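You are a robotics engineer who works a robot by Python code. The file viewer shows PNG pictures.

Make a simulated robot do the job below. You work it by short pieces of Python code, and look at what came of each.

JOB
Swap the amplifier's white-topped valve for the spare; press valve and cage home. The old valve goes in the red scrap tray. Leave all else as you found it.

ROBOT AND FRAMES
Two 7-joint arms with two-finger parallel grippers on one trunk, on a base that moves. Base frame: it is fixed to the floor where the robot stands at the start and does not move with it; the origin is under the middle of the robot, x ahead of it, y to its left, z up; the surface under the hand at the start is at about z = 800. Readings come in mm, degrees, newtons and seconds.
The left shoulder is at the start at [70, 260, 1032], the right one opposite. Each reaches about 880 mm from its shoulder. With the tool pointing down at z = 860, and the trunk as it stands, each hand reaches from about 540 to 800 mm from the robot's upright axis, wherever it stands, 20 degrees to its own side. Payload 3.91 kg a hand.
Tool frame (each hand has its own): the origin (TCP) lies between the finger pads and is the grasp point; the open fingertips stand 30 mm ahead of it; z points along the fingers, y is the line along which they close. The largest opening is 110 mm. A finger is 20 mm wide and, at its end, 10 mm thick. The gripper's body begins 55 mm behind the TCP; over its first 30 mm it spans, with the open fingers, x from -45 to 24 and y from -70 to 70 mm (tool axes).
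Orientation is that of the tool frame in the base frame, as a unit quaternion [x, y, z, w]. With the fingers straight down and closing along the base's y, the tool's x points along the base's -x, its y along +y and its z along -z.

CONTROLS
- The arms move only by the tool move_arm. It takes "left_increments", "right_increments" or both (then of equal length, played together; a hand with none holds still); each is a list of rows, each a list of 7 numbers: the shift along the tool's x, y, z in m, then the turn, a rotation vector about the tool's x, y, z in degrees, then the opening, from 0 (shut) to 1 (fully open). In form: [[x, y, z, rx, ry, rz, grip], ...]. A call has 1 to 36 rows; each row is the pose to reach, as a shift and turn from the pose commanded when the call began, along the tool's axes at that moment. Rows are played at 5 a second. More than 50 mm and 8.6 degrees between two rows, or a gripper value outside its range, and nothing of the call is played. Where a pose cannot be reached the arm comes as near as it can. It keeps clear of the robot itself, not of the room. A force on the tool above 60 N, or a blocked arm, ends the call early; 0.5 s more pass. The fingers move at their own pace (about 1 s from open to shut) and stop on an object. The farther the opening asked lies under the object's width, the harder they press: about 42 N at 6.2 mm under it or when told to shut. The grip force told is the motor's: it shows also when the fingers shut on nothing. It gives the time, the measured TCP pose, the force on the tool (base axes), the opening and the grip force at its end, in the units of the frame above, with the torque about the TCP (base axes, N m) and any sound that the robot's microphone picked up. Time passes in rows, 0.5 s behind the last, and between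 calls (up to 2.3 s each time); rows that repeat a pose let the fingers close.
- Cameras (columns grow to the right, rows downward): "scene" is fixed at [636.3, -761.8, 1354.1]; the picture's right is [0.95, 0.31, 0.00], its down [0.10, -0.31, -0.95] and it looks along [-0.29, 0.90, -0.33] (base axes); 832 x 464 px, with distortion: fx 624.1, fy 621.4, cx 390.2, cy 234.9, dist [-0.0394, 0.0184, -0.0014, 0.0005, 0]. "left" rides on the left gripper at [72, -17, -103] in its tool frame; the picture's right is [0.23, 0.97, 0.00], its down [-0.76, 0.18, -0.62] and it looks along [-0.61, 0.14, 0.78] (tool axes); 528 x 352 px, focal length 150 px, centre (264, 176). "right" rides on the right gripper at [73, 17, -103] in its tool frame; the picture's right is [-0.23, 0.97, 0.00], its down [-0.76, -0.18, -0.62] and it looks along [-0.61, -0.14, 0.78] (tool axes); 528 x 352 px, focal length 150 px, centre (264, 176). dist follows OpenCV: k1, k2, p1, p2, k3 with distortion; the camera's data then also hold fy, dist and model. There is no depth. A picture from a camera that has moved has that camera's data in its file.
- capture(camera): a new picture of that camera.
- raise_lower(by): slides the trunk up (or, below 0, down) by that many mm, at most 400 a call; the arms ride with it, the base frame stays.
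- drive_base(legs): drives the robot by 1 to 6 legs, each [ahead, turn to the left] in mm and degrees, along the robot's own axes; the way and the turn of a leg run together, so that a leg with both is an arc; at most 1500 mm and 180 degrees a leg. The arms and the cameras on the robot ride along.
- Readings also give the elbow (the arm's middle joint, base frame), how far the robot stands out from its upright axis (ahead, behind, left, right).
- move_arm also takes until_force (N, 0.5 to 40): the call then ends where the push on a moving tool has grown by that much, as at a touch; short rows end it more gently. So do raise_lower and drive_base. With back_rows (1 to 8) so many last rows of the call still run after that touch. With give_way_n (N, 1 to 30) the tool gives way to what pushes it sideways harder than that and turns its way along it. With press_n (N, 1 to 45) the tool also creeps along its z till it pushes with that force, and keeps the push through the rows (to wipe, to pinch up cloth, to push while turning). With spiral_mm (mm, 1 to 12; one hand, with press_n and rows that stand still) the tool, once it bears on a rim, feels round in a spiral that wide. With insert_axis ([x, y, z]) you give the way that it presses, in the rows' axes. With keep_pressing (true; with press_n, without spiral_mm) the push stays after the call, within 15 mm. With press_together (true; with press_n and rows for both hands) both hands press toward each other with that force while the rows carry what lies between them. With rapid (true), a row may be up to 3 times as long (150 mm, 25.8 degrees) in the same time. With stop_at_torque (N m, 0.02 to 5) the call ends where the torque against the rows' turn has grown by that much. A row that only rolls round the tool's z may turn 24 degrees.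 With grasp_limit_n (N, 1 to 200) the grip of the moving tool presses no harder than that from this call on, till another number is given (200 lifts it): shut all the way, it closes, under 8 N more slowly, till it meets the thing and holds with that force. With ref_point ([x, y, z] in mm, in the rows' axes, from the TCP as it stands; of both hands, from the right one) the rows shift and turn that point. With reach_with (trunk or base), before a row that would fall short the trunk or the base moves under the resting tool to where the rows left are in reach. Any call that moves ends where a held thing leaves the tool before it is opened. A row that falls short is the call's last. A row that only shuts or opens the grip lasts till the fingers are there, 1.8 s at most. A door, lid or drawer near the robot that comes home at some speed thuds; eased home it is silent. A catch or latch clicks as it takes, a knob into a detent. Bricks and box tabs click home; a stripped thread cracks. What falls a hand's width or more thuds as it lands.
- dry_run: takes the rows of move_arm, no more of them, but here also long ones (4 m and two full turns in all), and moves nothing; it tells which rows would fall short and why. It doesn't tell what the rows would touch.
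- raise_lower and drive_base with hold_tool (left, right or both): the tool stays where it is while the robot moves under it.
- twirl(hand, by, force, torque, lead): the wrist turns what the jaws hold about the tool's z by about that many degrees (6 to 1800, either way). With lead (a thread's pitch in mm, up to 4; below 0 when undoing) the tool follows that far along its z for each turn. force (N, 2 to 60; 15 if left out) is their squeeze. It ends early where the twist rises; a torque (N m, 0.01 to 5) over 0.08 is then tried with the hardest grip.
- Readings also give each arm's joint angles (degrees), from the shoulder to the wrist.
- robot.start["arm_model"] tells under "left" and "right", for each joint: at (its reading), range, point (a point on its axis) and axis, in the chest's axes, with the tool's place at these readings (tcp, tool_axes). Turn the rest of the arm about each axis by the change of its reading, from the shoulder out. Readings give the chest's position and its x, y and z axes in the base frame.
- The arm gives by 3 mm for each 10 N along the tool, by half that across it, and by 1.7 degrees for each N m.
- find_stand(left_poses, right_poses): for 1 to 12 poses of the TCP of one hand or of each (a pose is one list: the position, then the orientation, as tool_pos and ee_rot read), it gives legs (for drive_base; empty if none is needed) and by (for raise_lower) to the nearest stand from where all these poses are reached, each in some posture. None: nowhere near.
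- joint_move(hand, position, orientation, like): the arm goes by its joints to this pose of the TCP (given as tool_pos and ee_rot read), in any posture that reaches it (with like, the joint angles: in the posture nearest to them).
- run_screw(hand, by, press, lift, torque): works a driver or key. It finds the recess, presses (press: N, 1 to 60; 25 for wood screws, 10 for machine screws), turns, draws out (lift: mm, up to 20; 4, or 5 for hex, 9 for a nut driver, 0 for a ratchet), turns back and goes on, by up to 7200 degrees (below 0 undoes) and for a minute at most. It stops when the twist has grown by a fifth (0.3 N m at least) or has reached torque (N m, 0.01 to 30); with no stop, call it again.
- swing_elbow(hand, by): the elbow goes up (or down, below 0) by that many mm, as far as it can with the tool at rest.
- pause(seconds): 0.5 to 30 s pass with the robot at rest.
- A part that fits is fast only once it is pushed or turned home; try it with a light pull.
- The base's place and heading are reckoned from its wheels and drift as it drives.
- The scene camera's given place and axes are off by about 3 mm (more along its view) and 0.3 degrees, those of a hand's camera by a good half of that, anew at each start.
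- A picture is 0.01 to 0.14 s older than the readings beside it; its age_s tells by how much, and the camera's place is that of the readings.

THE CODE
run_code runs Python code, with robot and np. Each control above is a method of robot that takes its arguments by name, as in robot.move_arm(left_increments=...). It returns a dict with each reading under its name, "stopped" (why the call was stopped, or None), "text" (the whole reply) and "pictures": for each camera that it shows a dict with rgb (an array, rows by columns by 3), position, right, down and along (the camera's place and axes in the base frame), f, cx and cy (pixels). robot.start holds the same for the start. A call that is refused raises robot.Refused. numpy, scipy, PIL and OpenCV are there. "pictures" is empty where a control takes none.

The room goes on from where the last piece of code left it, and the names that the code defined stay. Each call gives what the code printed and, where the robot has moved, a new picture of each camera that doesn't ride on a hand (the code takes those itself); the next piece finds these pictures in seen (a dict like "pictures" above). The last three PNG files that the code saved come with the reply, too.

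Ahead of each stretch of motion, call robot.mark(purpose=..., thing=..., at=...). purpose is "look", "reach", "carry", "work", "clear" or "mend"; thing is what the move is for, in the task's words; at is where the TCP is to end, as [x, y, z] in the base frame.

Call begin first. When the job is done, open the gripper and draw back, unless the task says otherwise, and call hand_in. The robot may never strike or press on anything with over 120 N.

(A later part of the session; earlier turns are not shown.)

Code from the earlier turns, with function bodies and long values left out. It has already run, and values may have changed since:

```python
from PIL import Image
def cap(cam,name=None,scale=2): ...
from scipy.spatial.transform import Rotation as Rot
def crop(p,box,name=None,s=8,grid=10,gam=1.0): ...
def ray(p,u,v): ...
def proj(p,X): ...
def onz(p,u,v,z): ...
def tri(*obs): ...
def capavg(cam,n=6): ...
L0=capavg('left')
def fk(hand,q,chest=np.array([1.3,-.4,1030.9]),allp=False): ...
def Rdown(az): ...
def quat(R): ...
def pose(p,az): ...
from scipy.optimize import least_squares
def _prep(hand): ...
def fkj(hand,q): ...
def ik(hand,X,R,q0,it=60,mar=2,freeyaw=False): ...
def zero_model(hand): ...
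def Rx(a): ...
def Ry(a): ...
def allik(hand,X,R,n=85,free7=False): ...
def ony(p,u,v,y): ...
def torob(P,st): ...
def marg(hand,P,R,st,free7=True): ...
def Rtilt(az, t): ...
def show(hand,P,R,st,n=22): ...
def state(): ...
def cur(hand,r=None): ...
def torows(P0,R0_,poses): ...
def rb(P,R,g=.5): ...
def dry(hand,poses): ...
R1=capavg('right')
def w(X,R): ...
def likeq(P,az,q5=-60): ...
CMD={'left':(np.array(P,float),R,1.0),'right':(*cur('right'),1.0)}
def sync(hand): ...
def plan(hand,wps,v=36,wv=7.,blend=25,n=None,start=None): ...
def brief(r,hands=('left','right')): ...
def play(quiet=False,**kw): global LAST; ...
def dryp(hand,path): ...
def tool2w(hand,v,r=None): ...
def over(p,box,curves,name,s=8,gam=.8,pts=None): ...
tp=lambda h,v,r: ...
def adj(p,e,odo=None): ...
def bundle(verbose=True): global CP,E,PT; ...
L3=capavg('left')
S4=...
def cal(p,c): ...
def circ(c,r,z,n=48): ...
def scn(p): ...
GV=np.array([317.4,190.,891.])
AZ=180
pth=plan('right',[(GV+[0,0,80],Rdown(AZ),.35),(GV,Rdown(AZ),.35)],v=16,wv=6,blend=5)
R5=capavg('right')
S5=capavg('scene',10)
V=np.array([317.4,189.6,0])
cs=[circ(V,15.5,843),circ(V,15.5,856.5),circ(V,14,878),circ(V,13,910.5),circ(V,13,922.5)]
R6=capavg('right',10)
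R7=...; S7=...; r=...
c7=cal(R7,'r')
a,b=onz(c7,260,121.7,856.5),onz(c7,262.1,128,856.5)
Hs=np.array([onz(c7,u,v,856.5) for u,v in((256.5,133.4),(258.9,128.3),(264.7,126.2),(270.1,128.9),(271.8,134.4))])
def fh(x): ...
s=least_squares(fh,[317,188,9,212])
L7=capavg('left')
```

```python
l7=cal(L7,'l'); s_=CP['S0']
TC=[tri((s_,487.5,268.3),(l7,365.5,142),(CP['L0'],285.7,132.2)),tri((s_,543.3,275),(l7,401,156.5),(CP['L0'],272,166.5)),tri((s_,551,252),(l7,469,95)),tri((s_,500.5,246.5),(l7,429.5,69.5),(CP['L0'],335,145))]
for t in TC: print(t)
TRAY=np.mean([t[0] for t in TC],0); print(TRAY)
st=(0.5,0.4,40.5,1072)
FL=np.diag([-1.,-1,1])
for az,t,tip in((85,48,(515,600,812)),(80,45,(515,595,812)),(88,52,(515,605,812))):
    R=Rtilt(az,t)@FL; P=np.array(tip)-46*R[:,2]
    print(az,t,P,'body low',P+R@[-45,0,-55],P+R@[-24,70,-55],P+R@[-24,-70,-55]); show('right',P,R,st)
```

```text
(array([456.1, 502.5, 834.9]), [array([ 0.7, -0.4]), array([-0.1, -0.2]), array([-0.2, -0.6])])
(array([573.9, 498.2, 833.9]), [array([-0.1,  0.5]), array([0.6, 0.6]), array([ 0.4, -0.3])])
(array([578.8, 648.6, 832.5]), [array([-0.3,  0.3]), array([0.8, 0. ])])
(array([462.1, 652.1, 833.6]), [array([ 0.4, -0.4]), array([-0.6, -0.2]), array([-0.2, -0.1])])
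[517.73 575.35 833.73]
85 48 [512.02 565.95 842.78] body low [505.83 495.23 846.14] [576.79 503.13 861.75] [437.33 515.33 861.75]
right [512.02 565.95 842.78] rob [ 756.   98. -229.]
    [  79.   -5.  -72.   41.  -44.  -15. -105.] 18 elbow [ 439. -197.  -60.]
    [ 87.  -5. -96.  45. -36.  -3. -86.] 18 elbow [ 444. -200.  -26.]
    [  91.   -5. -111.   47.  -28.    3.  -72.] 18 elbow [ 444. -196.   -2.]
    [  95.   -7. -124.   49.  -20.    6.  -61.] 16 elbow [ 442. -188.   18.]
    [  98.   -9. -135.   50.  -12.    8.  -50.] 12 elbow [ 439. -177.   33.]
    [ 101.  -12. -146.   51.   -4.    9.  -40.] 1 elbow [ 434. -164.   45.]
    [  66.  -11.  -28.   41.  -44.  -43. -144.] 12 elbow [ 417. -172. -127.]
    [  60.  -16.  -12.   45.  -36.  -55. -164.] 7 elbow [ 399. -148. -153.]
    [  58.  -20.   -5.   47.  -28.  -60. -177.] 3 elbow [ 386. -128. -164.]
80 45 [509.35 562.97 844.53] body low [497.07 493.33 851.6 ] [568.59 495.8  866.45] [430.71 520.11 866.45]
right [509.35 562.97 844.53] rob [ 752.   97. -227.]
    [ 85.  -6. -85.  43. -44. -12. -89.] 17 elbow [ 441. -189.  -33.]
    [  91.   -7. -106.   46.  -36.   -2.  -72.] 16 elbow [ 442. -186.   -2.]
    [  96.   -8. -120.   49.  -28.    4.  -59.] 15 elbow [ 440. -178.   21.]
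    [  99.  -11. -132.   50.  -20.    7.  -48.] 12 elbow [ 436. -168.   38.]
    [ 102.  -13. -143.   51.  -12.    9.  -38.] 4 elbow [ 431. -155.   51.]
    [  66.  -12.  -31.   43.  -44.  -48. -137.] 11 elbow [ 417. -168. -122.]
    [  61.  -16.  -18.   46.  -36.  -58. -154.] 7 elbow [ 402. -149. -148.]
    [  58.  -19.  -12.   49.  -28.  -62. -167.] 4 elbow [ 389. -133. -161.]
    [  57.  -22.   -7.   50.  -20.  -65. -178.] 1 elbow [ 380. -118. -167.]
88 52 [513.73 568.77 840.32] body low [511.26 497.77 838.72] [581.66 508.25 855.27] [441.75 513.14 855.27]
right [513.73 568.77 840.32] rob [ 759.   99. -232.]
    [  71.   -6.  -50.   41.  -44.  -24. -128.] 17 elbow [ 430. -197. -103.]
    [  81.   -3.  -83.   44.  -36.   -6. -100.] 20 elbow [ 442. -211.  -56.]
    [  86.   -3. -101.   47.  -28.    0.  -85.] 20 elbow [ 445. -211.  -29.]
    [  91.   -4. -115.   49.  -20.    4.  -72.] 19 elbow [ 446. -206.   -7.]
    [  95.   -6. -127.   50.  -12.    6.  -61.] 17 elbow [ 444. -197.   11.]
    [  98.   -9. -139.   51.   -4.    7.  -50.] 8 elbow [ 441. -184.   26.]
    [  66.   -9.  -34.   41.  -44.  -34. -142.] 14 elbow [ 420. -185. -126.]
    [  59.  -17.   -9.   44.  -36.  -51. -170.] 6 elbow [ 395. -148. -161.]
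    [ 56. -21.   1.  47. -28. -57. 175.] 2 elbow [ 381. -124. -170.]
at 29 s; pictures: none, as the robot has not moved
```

```python
RT=Rtilt(85,48)@FL; PTR=np.array([516,608,812])-46*RT[:,2]
pth=plan('right',[(GV+[0,0,112],Rdown(AZ),0),((440,340,1010),Rot.from_euler('z',30,degrees=True).as_matrix()@Rtilt(85,15)@FL,0),(PTR+[-8,-25,85],RT,0),(PTR+[0,0,12],RT,0)],v=34,blend=16)
print(len(pth),np.array([np.r_[p[0],p[0]+46*p[1][:,2]] for p in pth]))
if dryp('right',pth+[(PTR-[0,0,6],RT,0)]):
    robot.mark(purpose='carry',thing='old valve to the red scrap tray',at=PTR.round().tolist())
    r=play(right=pth)
    R8=capavg('right'); S8=capavg('scene'); L8=capavg('left')
    crop(S8,(460,200,580,300),'a.png',8); crop(R8,(100,30,430,260),'b.png',4,grid=20); crop(L8,(330,50,490,200),'c.png',6)
```

```text
23 [[ 317.4   190.    934.39  317.4   190.    888.39]
 [ 317.41  190.01  961.15  317.41  190.01  915.15]
 [ 318.57  191.43  991.65  318.46  191.49  945.65]
 [ 327.09  201.85 1003.15  326.27  202.43  957.16]
 [ 339.64  217.21 1004.27  337.84  218.64  958.33]
 [ 352.34  232.75 1005.    349.65  235.15  959.14]
 [ 365.05  248.29 1005.72  361.59  251.76  959.98]
 [ 377.75  263.84 1006.45  373.66  268.44  960.86]
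 [ 390.45  279.38 1007.17  385.88  285.19  961.77]
 [ 403.16  294.92 1007.9   398.24  301.99  962.71]
 [ 415.86  310.46 1008.62  410.75  318.81  963.67]
 [ 428.54  326.09 1009.28  423.4   335.74  964.6 ]
 [ 440.43  345.07 1007.01  435.41  356.66  962.78]
 [ 450.23  372.93  997.03  445.54  388.08  953.85]
 [ 459.55  402.83  985.28  455.49  421.78  943.56]
 [ 468.86  432.75  973.5   465.72  455.33  933.54]
 [ 478.18  462.68  961.73  476.24  488.64  923.8 ]
 [ 487.49  492.6   949.95  487.03  521.67  914.31]
 [ 496.76  522.41  938.06  498.02  554.26  904.89]
 [ 504.62  547.57  921.36  507.32  581.3   890.2 ]
 [ 508.87  560.97  892.55  511.84  595.02  861.77]
 [ 511.64  569.63  867.38  514.62  603.68  836.6 ]
 [ 513.02  573.95  854.78  516.    608.    824.  ]]
dry right every row is in reach
right pos [512.6 572.9 856.3] az 84.7 z [0.065, 0.74, -0.67] F [-0.9, 0.1, -0.6] T [0.0, -0.01, -0.02] w 28.2 gf 27.4 q [90.5, -6.9, -104.3, 42.6, -32.9, 3.0, -77.9]
  stopped: None ['time_s: 33.9', "right joints allow a turn about the tool's z of: [280.0, -130.0]", 'chest position: [-0.1, -0.4, 1071.6]']
at 34 s; pictures: scene, a.png, b.png, c.png
```

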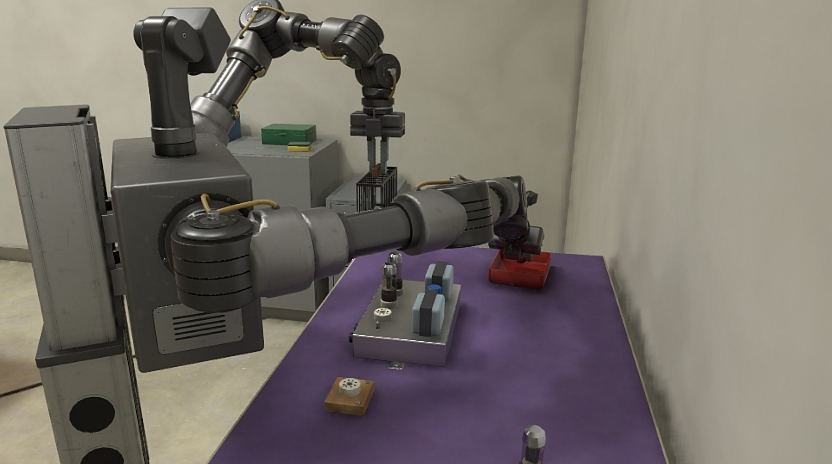

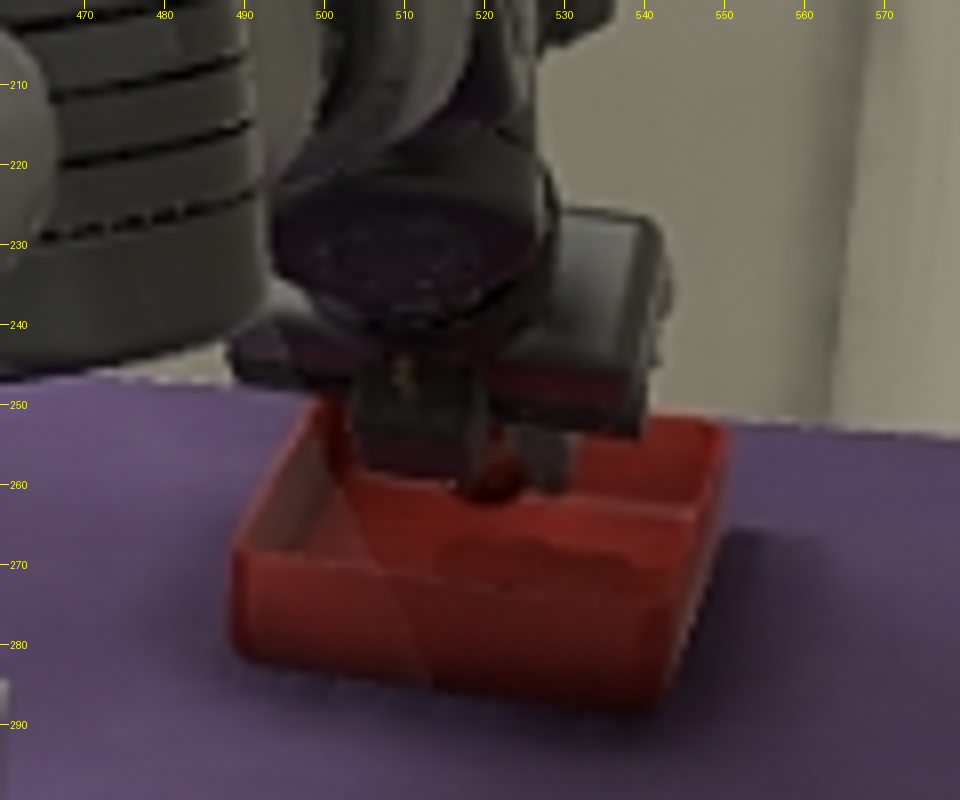

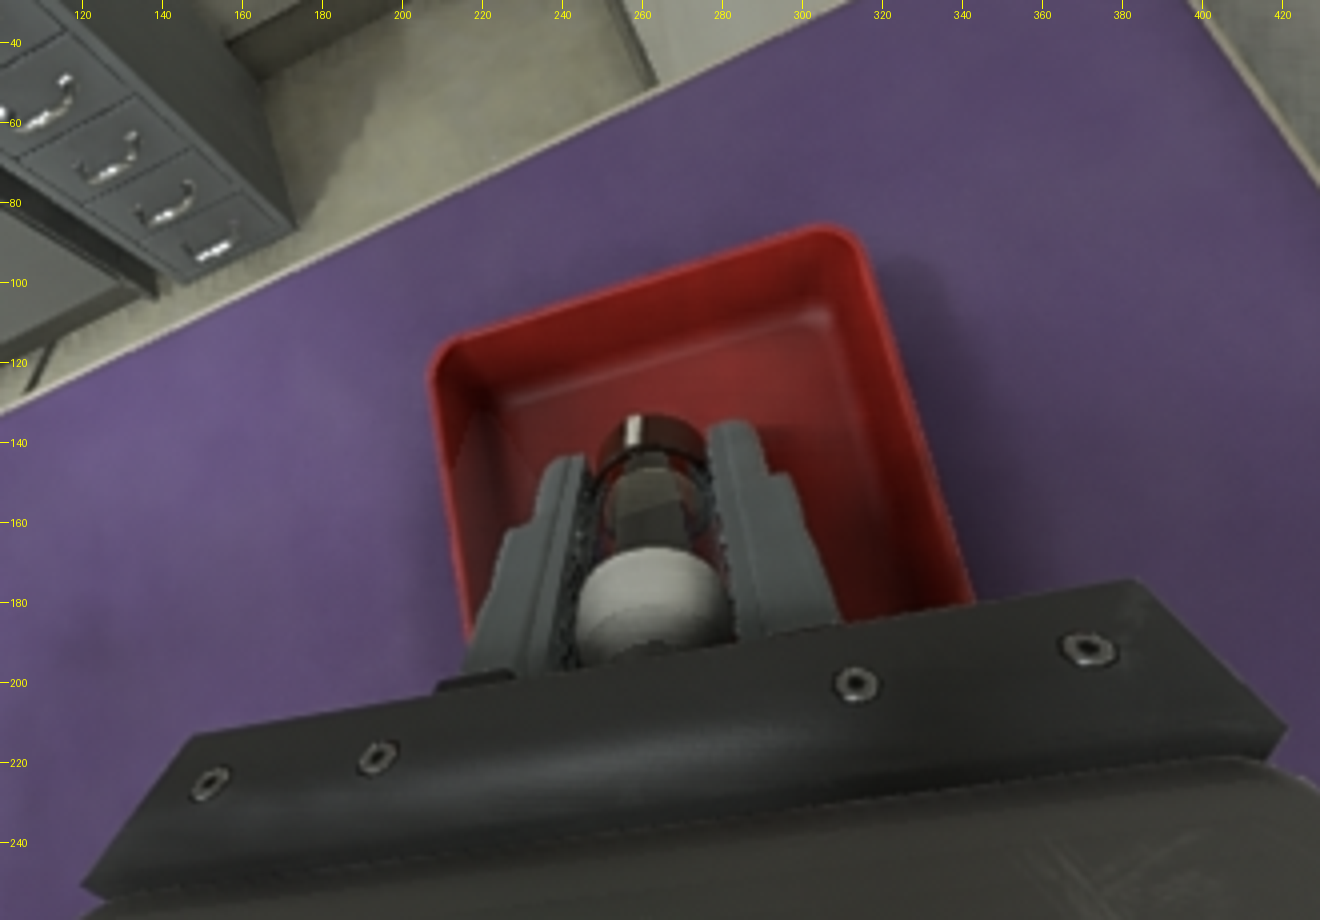

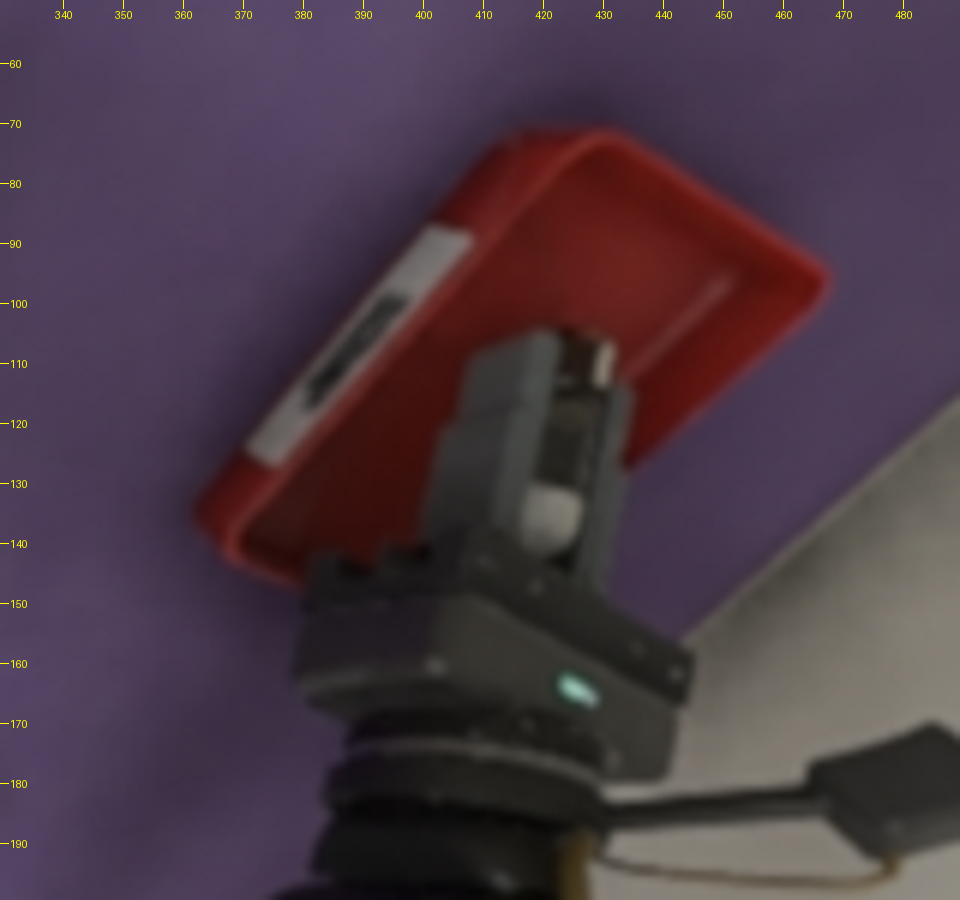

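```python
r=play(right=[(PTR+[0,0,z],RT,0) for z in (9,6,3,1,-1,-2.5,-4,-5.5,-7)],until_force=2)
```

```text
right pos [512.7 575.2 840.1] az 84.7 z [0.065, 0.74, -0.67] F [0.6, -0.5, 0.3] T [-0.01, -0.02, -0.01] w 28.2 gf 27.0 q [88.7, -7.5, -105.0, 41.0, -31.4, 3.2, -78.8]
  stopped: stopped in row 9 (right hand): the force on the tool changed by as much as was asked; the commanded pose now lies on the row's line, as far along as the tool got ['time_s: 36.5', "right joints allow a turn about the tool's z of: [270.0, -130.0]", 'chest position: [-0.3, -0.4, 1071.6]', "stopped in row 9 (right hand): the force on the tool changed by as much as was asked; the commanded pose now lies on the row's line, as far along as the tool got"]
at 36 s; pictures: scene
```

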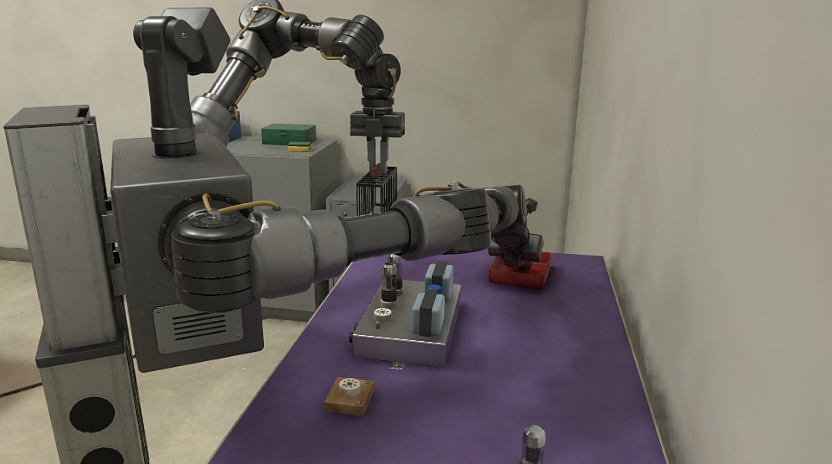

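```python
P,R,_=CMD['right']
robot.mark(purpose='clear',thing='old valve',at=P.round().tolist())
r=play(right=[(P,R,.36)])
R8=capavg('right'); L8=capavg('left')
crop(R8,(100,30,430,260),'b.png',4,grid=20); crop(L8,(330,50,490,200),'c.png',6,gam=.7)
print(tri((CP['S0'],534.3,429),(CP['L0'],35.5,142.7)))
print(tri((CP['S0'],533,440.5),(CP['L0'],41.5,140.7)))
print(onz(CP['S0'],534.3,429,883), onz(CP['S0'],533,440.5,865.5), onz(CP['R0'],243.5,191,838),onz(CP['L0'],55,135.3,838))
print('mark',onz(CP['L0'],59.3,131,822))
crop(R1,(225,172,260,202),'a.png',24,gam=.6)
```

```text
right pos [513.2 573.7 839.4] az 84.6 z [0.064, 0.739, -0.671] F [0.1, 0.2, -0.8] T [0.02, 0.0, 0.01] w 40.1 gf 0.0 q [88.7, -7.3, -104.9, 41.3, -31.4, 3.1, -78.8]
  stopped: None ['time_s: 37.0', 'left_mean force: [0.11, -0.08, -1.37]', 'right_mean force: [-0.01, 0.1, 0.78]', "right joints allow a turn about the tool's z of: [270.0, -130.0]", 'chest position: [0.0, -0.3, 1071.6]']
(array([ 608.9, -104.3,  879.4]), [array([-0.7,  0.2]), array([0.2, 0.4])])
(array([ 609.9, -106.9,  864.9]), [array([ 0.2, -0.1]), array([-0.1, -0.1])])
[ 609.88 -108.69  883.  ] [ 609.68 -107.89  865.5 ] [ 605.46 -103.44  838.  ] [605.65 -99.76 838.  ]
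mark [ 600.49 -101.69  822.  ]
at 37 s; pictures: scene, b.png, c.png, a.png
```

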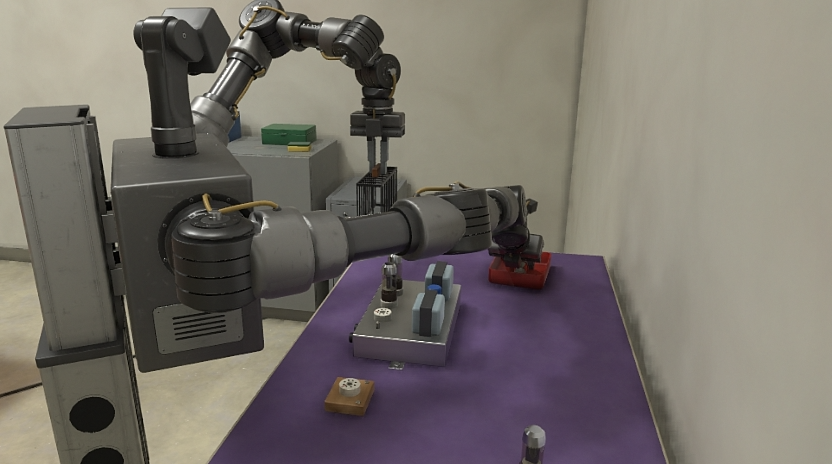

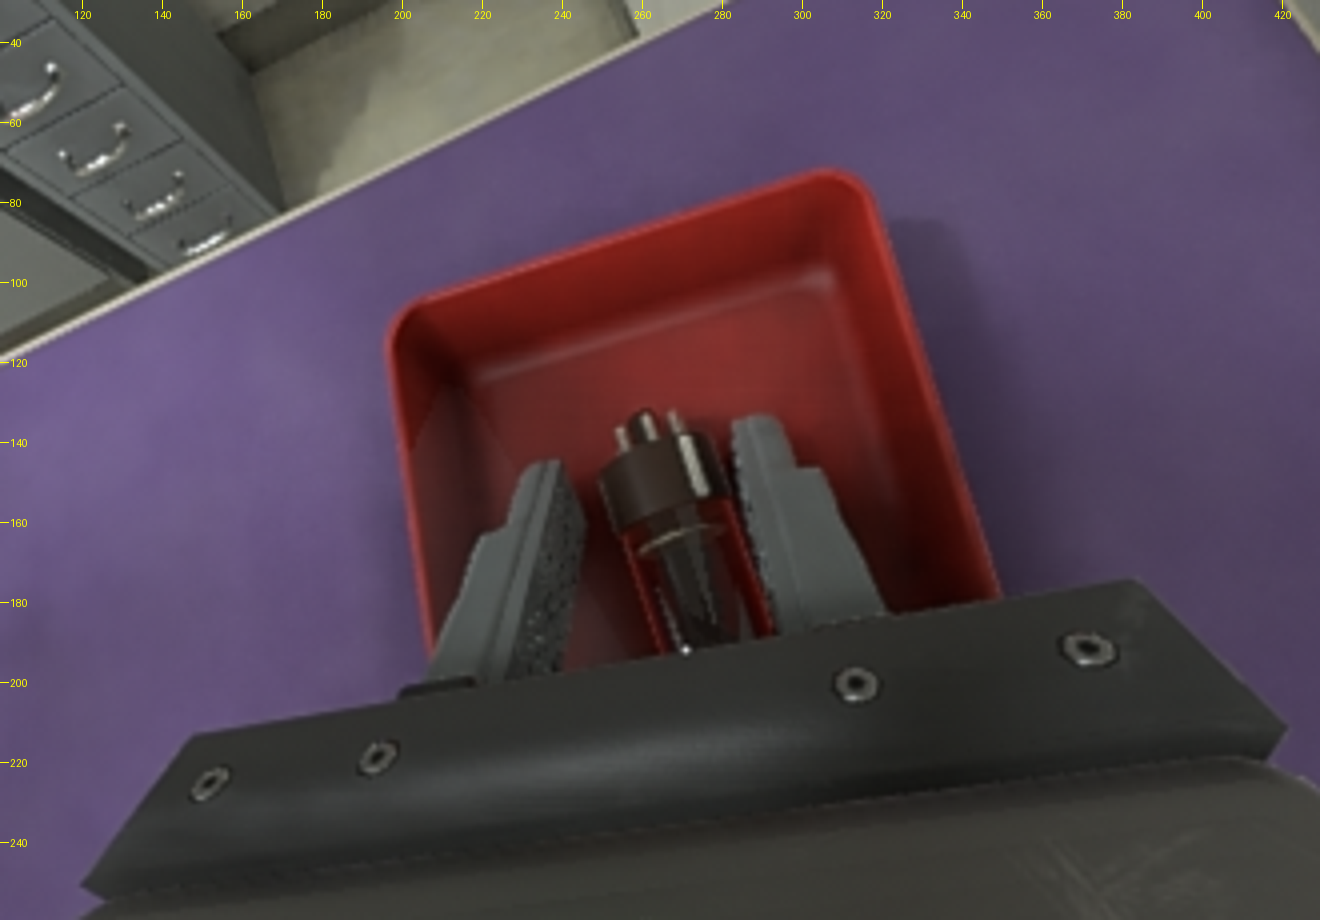

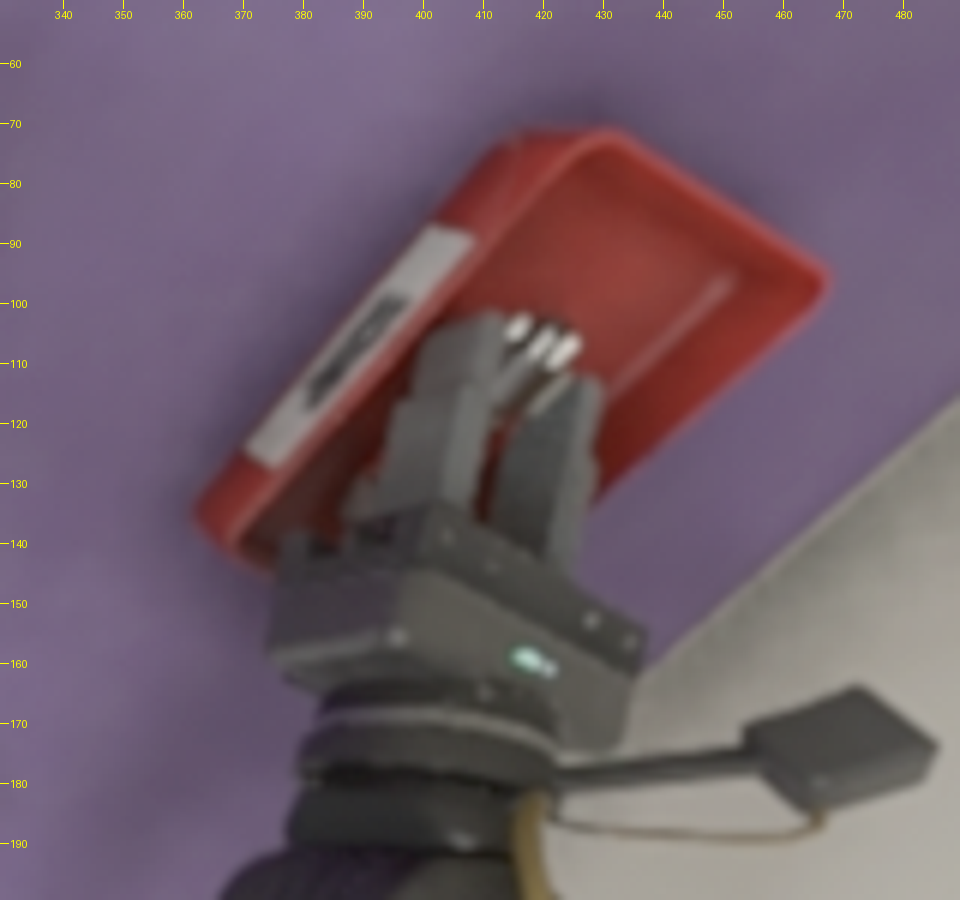

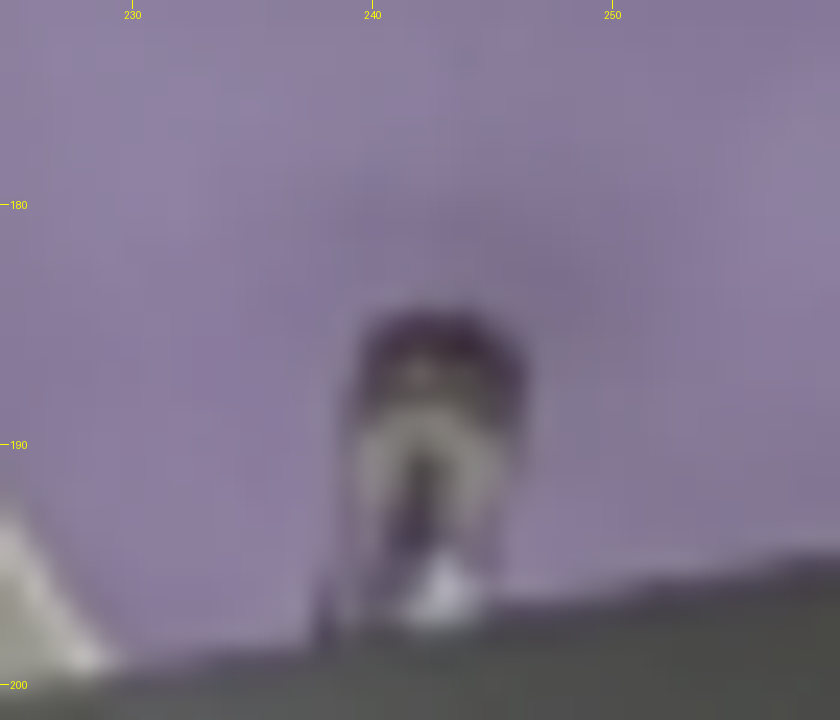

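```python
SP=np.array([609.8,-107,0])
ims=[]
for nm,p in(('L0',CP['L0']),('R0',CP['R0']),('R1',CP['R1']),('L1',CP['L1']),('L2',CP['L2']),('L3',cal(L3,'l')),('R4',CP['R4']),('L7',l7)):
    u,v=proj(p,SP+[0,0,835]); print(nm,u,v,np.degrees(np.arctan2(*(p['position']-SP)[1::-1])))
    u,v=int(u),int(v)
    ims.append(over(p,(u-16,v-16,u+16,v+16),[circ(SP,14,810),circ(SP,14,830)],None,12,gam=.6))
W=Image.new('RGB',(384*4,768))
for i,im in enumerate(ims): W.paste(im,(384*(i%4),384*(i//4)))
W.save('a.png')
S9=capavg('scene',20); crop(S9,(510,434,555,464),'b.png',24,gam=.5)
print(S9['rgb'][452,518:546].mean(1).round())
# plate of the old valve: corners in R5
c5=cal(R5,'r'); print(onz(c5,254,158.5,886),onz(c5,269.5,154.7,886)); print(S4['rgb'][294,374:392].astype(int).T)
```

```text
L0 54.00983235119094 135.67782809796174 119.91287150531656
R0 243.0149557126758 191.40739798885227 156.43013725577455
R1 241.6400198191848 191.3810415828039 156.29470780512787
L1 311.4560622681913 235.72432855111802 127.84175377073898
L2 313.40703707772036 248.89690077424137 127.23669463463106
L3 311.08803428577977 240.77318663344354 127.26063210603527
R4 226.97656014177 236.26817783903357 137.67232660723354
L7 301.1079112734417 258.24696786238144 122.33254018170547
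[87. 87. 87. 80. 65. 63. 65. 56. 35. 35. 33. 44. 39. 38. 37. 34. 37. 42.
 39. 35. 35. 50. 59. 70. 57. 68. 82. 82.]
[310.48 181.59 886.  ] [309.8  194.85 886.  ]
[[89 87 75 71 76 73 34 37 37 38 50 50 40 38 32 41 44 33]
 [76 77 68 65 71 68 28 32 32 34 46 47 38 36 31 38 40 28]
 [91 79 60 54 60 61 27 34 35 36 47 47 36 34 29 36 37 24]]
at 37 s; pictures: a.png, b.png
```

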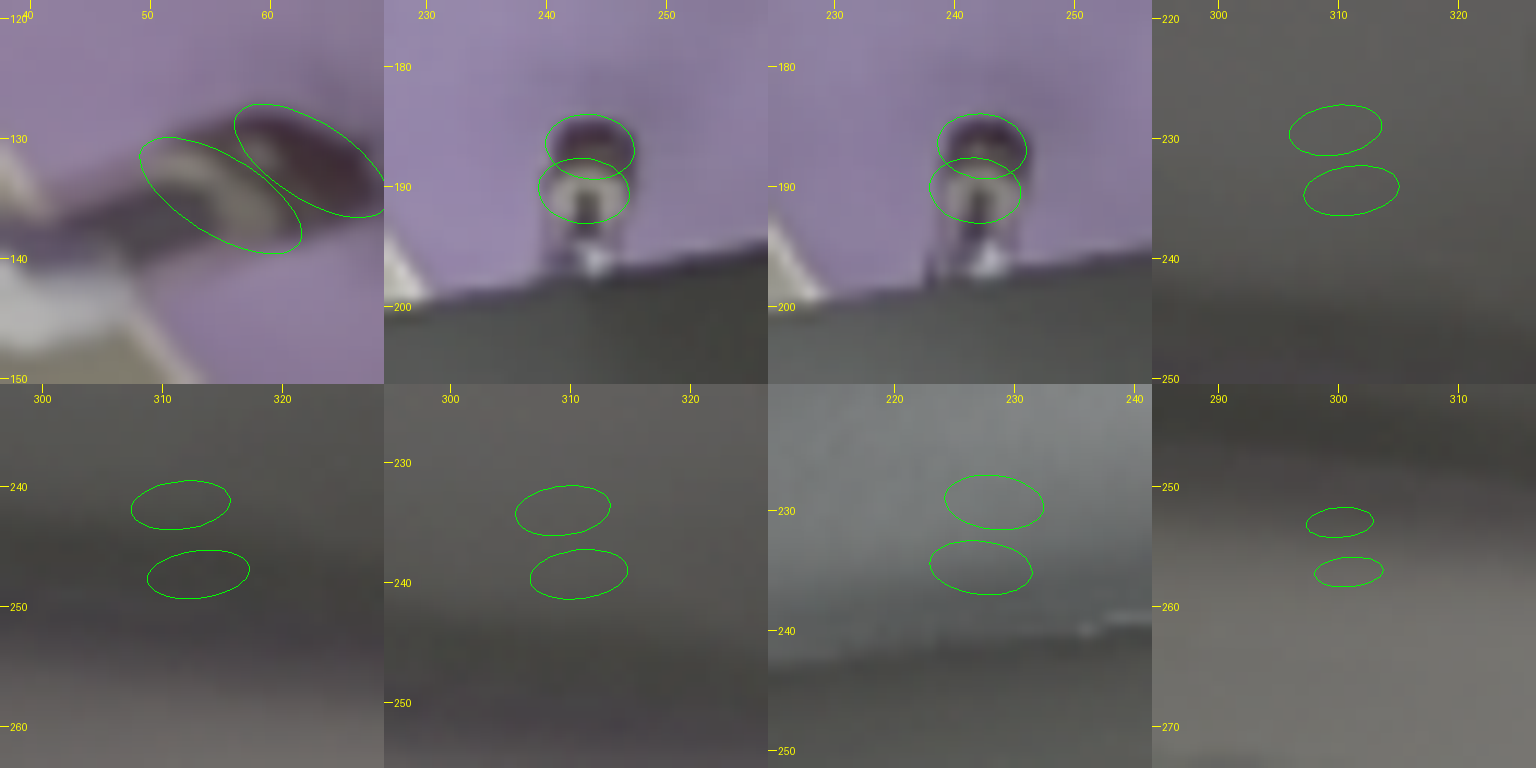

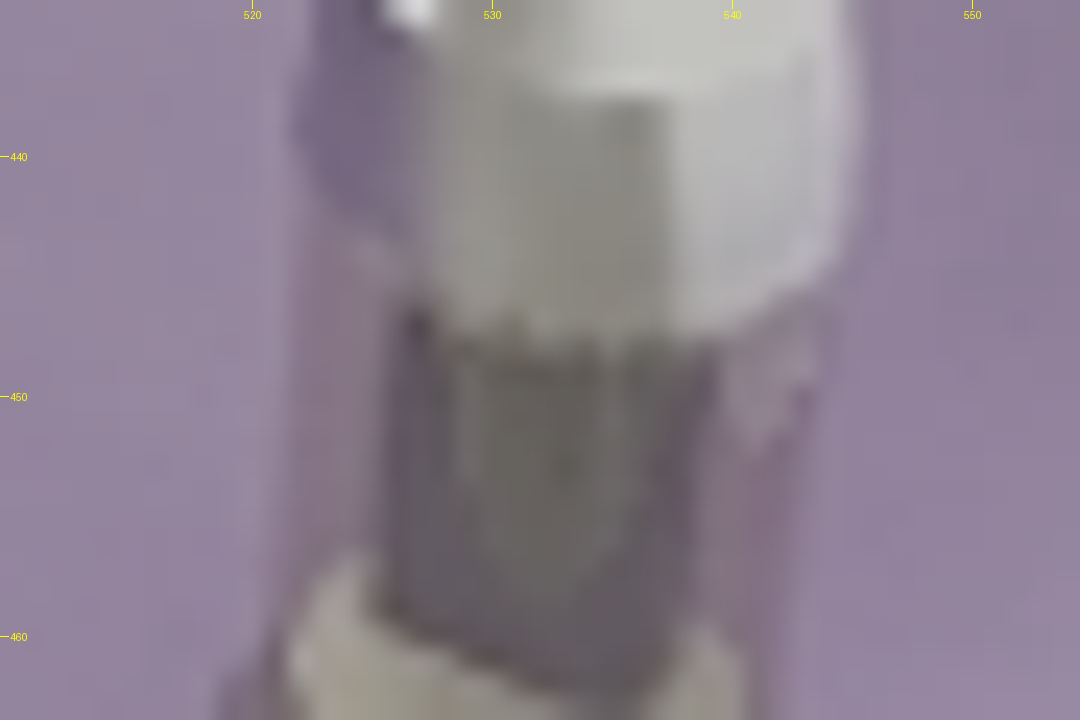

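```python
a,b=onz(s_,526,459.4,839),onz(s_,533,462.5,839); print(a,b); key=(np.degrees(np.arctan2(*(b-a)[1::-1]))-90)%360; print('key',key)
AG=key-6
HS=np.array([609.8,-107,935.])
P,R,_=CMD['right']
wps=[(P+[-3,-15,75],R,.38),((545,400,985),Rot.from_euler('z',0,degrees=True).as_matrix()@Rtilt(75,18)@FL@Rot.from_euler('z',35,degrees=True).as_matrix(),.42),((590,130,990),Rdown(-45),.42),(HS+[0,8,35],Rdown(AG),.42),(HS,Rdown(AG),.42)]
pth=plan('right',wps,v=42,wv=13,blend=25)
print(len(pth),np.array([np.r_[p[0],p[1][:,2],np.degrees(np.arctan2(p[1][1,0],p[1][0,0]))] for p in pth]))
dryp('right',pth+[(HS-[0,0,90],Rdown(AG),.4),(HS,Rdown(AG),.4),((520,0,960),Rdown(AG+100),.4),((420,90,1000),Rdown(AG+200),.4),((318,170,1000),Rdown(180),.4),(GV,Rdown(180),.4)])
```

```text
[ 603.78 -112.1   839.  ] [ 612.58 -115.31  839.  ]
key 249.9454948927406
21 [[ 512.07  571.92  856.24    0.06    0.74   -0.67   84.63]
 [ 511.18  564.23  887.6     0.07    0.74   -0.67   84.03]
 [ 513.58  544.25  918.1     0.09    0.7    -0.71   78.33]
 [ 520.73  510.18  936.82    0.12    0.62   -0.78   67.33]
 [ 528.88  473.16  953.07    0.13    0.52   -0.85   56.78]
 [ 537.03  436.03  969.05    0.11    0.41   -0.91   47.25]
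 [ 544.84  398.26  981.49    0.1     0.31   -0.95   37.43]
 [ 551.81  358.99  985.59    0.1     0.25   -0.96   25.81]
 [ 558.48  319.14  986.5     0.11    0.2    -0.97   13.52]
 [ 565.12  279.26  987.24    0.1     0.15   -0.98    1.24]
 [ 571.77  239.38  987.97    0.09    0.1    -0.99  -11.05]
 [ 578.42  199.5   988.71    0.06    0.06   -1.    -23.38]
 [ 584.96  159.58  989.31    0.03    0.02   -1.    -35.78]
 [ 590.49  119.31  988.5     0.01    0.     -1.    -48.31]
 [ 594.44   78.47  985.48    0.      0.     -1.    -60.99]
 [ 598.     37.49  981.92    0.      0.     -1.    -73.7 ]
 [ 601.54   -3.49  978.34    0.     -0.     -1.    -86.42]
 [ 605.07  -44.38  974.65    0.     -0.     -1.    -99.1 ]
 [ 608.23  -81.91  967.09    0.     -0.     -1.   -110.43]
 [ 609.54 -101.02  948.45    0.     -0.     -1.   -115.14]
 [ 609.8  -107.    935.      0.     -0.     -1.   -116.05]]
dry right right hand would fall short: row 18, 19, 20, 21, 22, 23, 24 (row 18: joint 3, 7 at its end (1 is at the shoulder); short by 13.0 mm and 98.0 degrees; another posture of the arm reaches the last pose; with reach_with the robot looks for a place from which the rows are in reach)
at 37 s; pictures: scene
```

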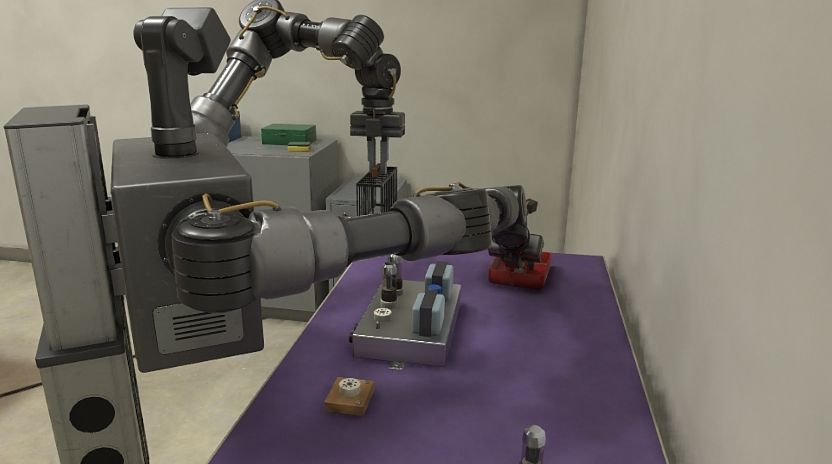

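```python
def torows(P0,R0_,poses):
    rows=[];prev=np.zeros(3)
    for P,R,g in poses:
        v=np.degrees(Rot.from_matrix(R0_.T@R).as_rotvec()); n=np.linalg.norm(v)
        if n>1e-6:
            v=min((v+k*360*v/n for k in(0,-1,1)),key=lambda u:np.linalg.norm(u-prev))
        prev=v; rows.append(list(map(float,np.r_[R0_.T@(np.array(P)-P0)/1000,v,g])))
    return rows
back=[(HS-[0,0,90],Rdown(AG),.4),(HS,Rdown(AG),.4),((520,0,960),Rdown(AG+100),.4),((420,90,1000),Rdown(AG+200),.4),((318,170,1000),Rdown(180),.4),(GV,Rdown(180),.4)]
dryp('right',pth+back)
show('right',HS,Rdown(AG),st,n=43)
```

```text
dry right every row is in reach
right [ 609.8 -107.   935. ] rob [ 394. -477. -137.]
    [ 148.   65. -140.  119.  -84.   21.  112.] 0 elbow [ 185. -595.  137.]
    [ 151.   63. -146.  119.  -80.   21.  112.] 1 elbow [ 182. -590.  151.]
    [152.  12. 145. 122.   8.  28. 124.] 2 elbow [ 266. -358.  310.]
    [150.  10. 142. 122.  12.  28. 124.] 5 elbow [ 275. -347.  308.]
    [149.   8. 140. 122.  16.  28. 125.] 7 elbow [ 284. -336.  304.]
    [147.   7. 137. 122.  20.  28. 126.] 10 elbow [ 293. -325.  300.]
    [145.   5. 134. 122.  24.  28. 126.] 13 elbow [ 302. -315.  295.]
    [143.   3. 131. 121.  28.  27. 127.] 16 elbow [ 311. -305.  290.]
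    [141.   2. 129. 121.  32.  27. 127.] 18 elbow [ 320. -296.  283.]
    [140.   0. 126. 121.  36.  27. 128.] 21 elbow [ 329. -288.  276.]
    [137.  -1. 123. 121.  40.  27. 129.] 22 elbow [ 338. -280.  268.]
    [135.  -2. 120. 121.  44.  26. 129.] 21 elbow [ 347. -272.  259.]
    [133.  -3. 117. 121.  48.  26. 130.] 20 elbow [ 356. -266.  249.]
    [131.  -4. 114. 121.  52.  25. 130.] 19 elbow [ 365. -260.  239.]
    [129.  -5. 111. 121.  56.  25. 131.] 18 elbow [ 373. -254.  228.]
    [126.  -6. 107. 120.  60.  24. 131.] 17 elbow [ 382. -250.  216.]
    [124.  -7. 104. 120.  64.  24. 132.] 16 elbow [ 390. -246.  204.]
    [121.  -7. 101. 120.  68.  23. 132.] 16 elbow [ 397. -243.  192.]
    [119.  -8.  98. 120.  72.  23. 133.] 12 elbow [ 404. -241.  179.]
    [116.  -8.  94. 120.  76.  22. 133.] 8 elbow [ 411. -240.  165.]
    [114.  -8.  91. 119.  80.  21. 133.] 4 elbow [ 417. -239.  151.]
    [111.  -8.  88. 119.  84.  21. 134.] 0 elbow [ 423. -240.  137.]
    [-32. 115.  40. 119. -84.  21. 112.] 0 elbow [ 185. -595.  137.]
    [-29. 117.  34. 119. -80.  21. 112.] 4 elbow [ 182. -590.  152.]
    [-26. 119.  28. 120. -76.  22. 112.] 8 elbow [ 180. -584.  165.]
    [-23. 121.  23. 120. -72.  23. 113.] 12 elbow [ 179. -577.  179.]
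    [-22. 124.  19. 120. -68.  23. 113.] 16 elbow [ 178. -570.  192.]
    [-20. 126.  15. 120. -64.  24. 114.] 20 elbow [ 178. -562.  204.]
    [-19. 128.  11. 120. -60.  24. 114.] 19 elbow [ 178. -553.  217.]
    [-19. 131.   8. 121. -56.  25. 115.] 16 elbow [ 179. -543.  228.]
    [-18. 133.   4. 121. -52.  25. 115.] 14 elbow [ 181. -534.  239.]
    [-18. 136.   1. 121. -48.  26. 116.] 11 elbow [ 183. -523.  249.]
    [-18. 138.  -2. 121. -44.  26. 116.] 9 elbow [ 186. -513.  259.]
    [-18. 141.  -5. 121. -40.  27. 117.] 6 elbow [ 189. -501.  268.]
    [-18. 143.  -7. 121. -36.  27. 117.] 4 elbow [ 193. -490.  276.]
    [-19. 146. -10. 121. -32.  27. 118.] 1 elbow [ 198. -478.  283.]
at 37 s; pictures: scene
```

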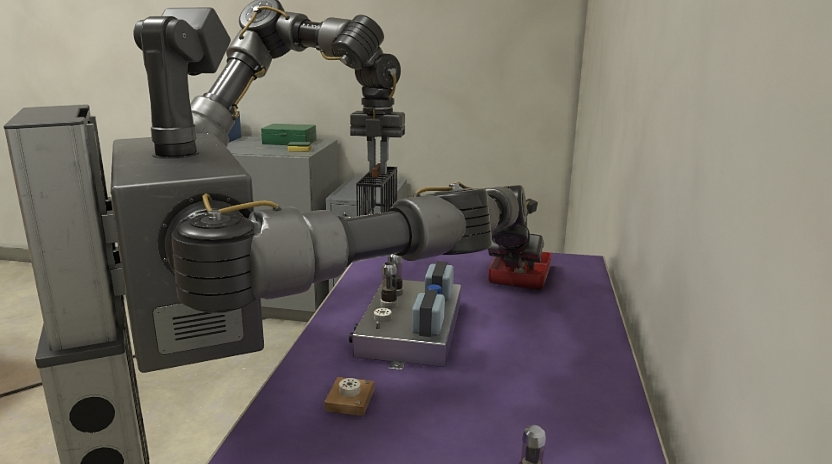

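```python
HS=np.array([609.8,-107,927.])
wps=[(P+[-3,-15,75],R,.38),((545,400,980),Rtilt(75,18)@FL@Rot.from_euler('z',35,degrees=True).as_matrix(),.42),((590,130,975),Rdown(-45),.42),(HS+[0,20,20],Rdown(AG),.42),(HS,Rdown(AG),.42)]
pth=plan('right',wps,v=34,wv=8,blend=20); print(len(pth))
if dryp('right',pth):
    robot.mark(purpose='reach',thing='spare valve',at=HS.tolist())
    r=play(right=pth)
    R9=capavg('right',8); R9r=r; S9=capavg('scene'); L9=capavg('left')
    cs=[circ(SP,14,810),circ(SP,14,831),circ(SP,13,864),circ(SP,13,875.5)]
    over(cal(R9,'r'),(215,85,315,185),cs,'a.png',10,gam=.7); crop(R9,(215,85,315,185),'b.png',10,gam=.7); crop(L9,(330,50,490,200),'c.png',5,gam=.7)
```

```text
31
dry right every row is in reach
right pos [ 612.9 -107.   925.6] az -116.0 z [0.006, 0.006, -1.0] F [-0.5, -0.6, -0.1] T [0.0, 0.02, 0.02] w 46.0 gf 0.0 q [146.3, 66.0, -139.1, 119.1, -83.7, 19.2, 111.3]
  stopped: None ['time_s: 43.8', "right joints allow a turn about the tool's z of: [60.0, -280.0]", 'chest position: [-0.1, -0.6, 1071.3]']
at 44 s; pictures: scene, a.png, b.png, c.png
```

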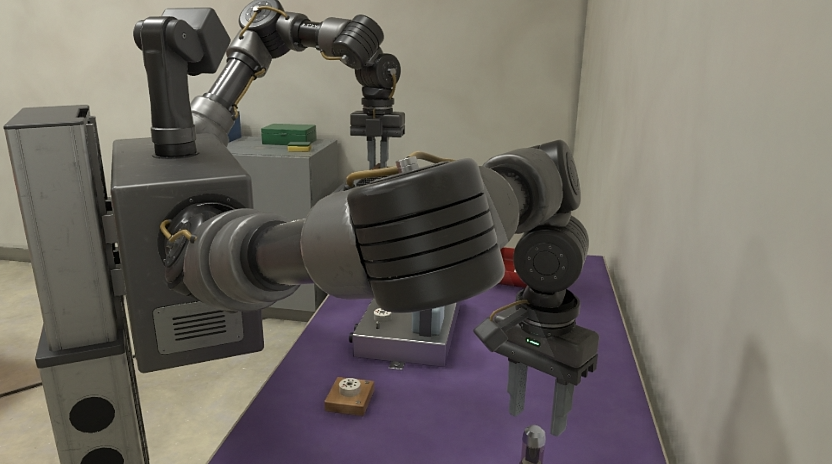

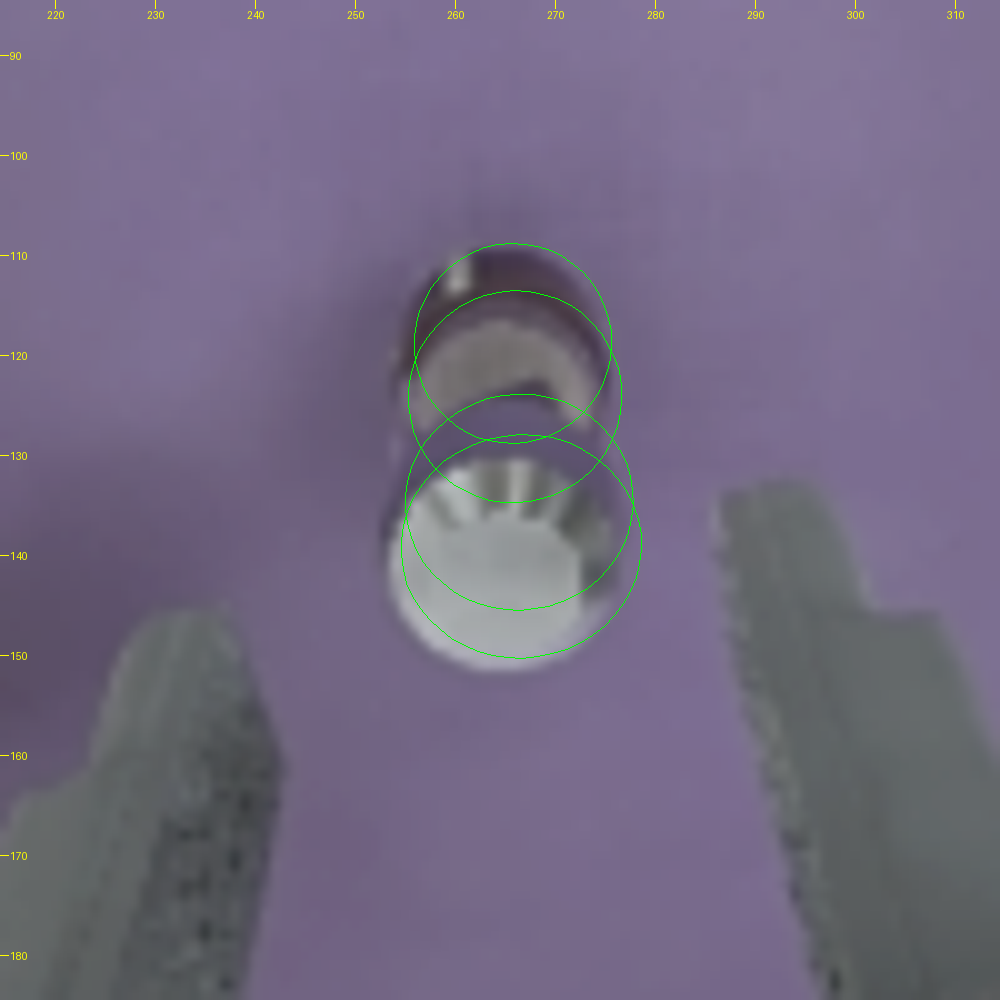

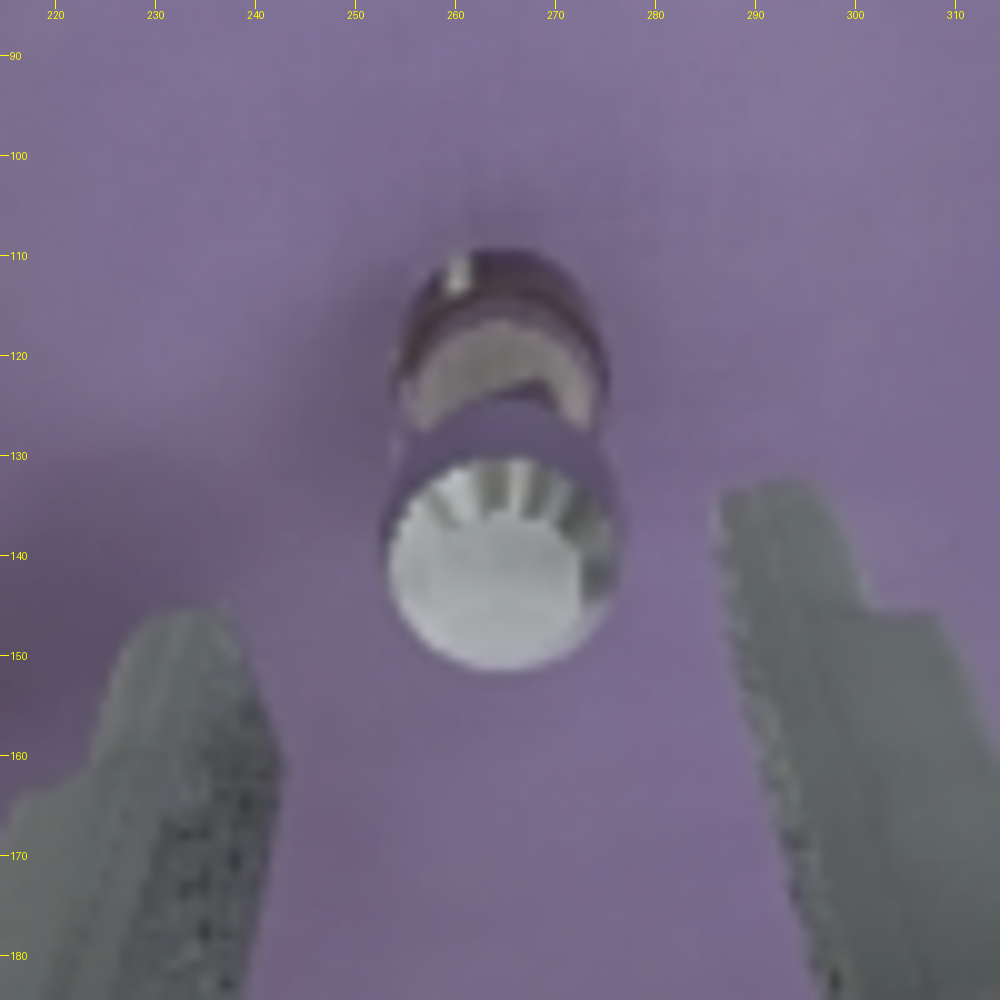

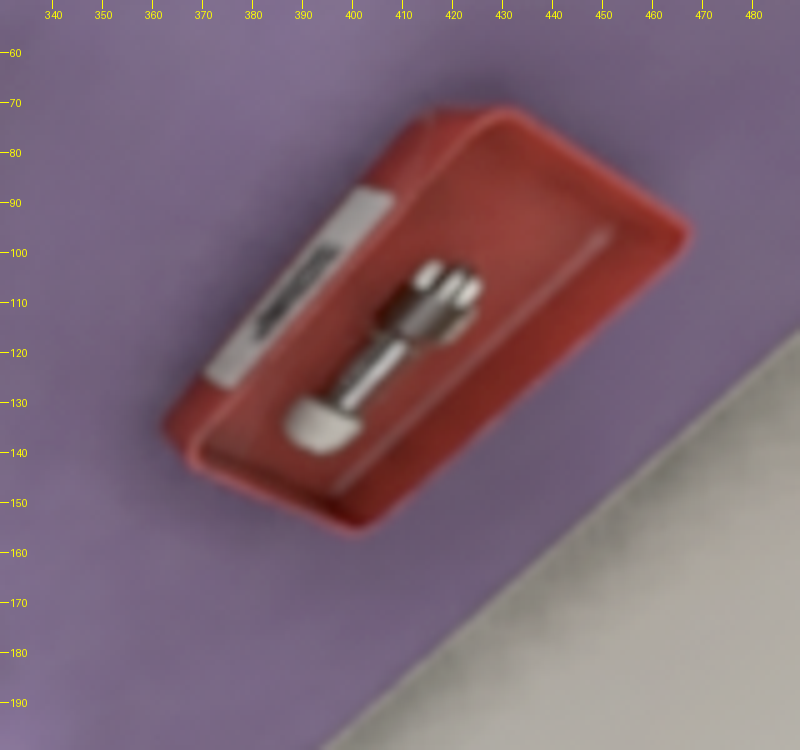

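```python
c9=cal(R9,'r')
print(onz(c9,264.8,140.8,876),onz(c9,264.5,123,832),tri((c9,264.7,143,),(s_,534.3,428.7)))
SP=onz(c9,264.8,140.8,876)
GS=np.array([SP[0]-1.2,SP[1]-.6,845.5]); print(GS)
robot.mark(purpose='reach',thing='spare valve',at=GS.round().tolist())
r=play(right=plan('right',[(GS,Rdown(AG),.38)],v=16))
R10=capavg('right',8); R10r=r; S10=capavg('scene')
def sbs(ps,box,name,s=8,gam=.7):
    ims=[crop(p,box,None,s,gam=gam) for p in ps]; W=Image.new('RGB',(sum(i.width for i in ims),ims[0].height))
    for k,i in enumerate(ims): W.paste(i,(k*i.width,0))
    W.save(name)
sbs([R6,R10],(230,120,300,200),'a.png',12); crop(S10,(490,380,590,464),'b.png',9,gam=.7)
```

```text
[ 611.99 -107.41  876.  ] [ 609.76 -110.22  832.  ] (array([ 610.5, -109. ,  884.1]), [array([ 0.3, -0.6]), array([ 0.6, -0.2])])
[ 610.79 -108.01  845.5 ]
right pos [ 614.4 -110.9  842.5] az -116.0 z [0.002, 0.004, -1.0] F [-0.4, 0.6, 0.3] T [-0.02, -0.02, 0.02] w 43.0 gf 0.0 q [132.8, 69.0, -138.4, 119.2, -76.3, 8.5, 111.3]
  stopped: None ['time_s: 45.7', "right joints allow a turn about the tool's z of: [60.0, -280.0]", 'chest position: [0.3, -0.3, 1069.3]']
at 46 s; pictures: scene, a.png, b.png
```

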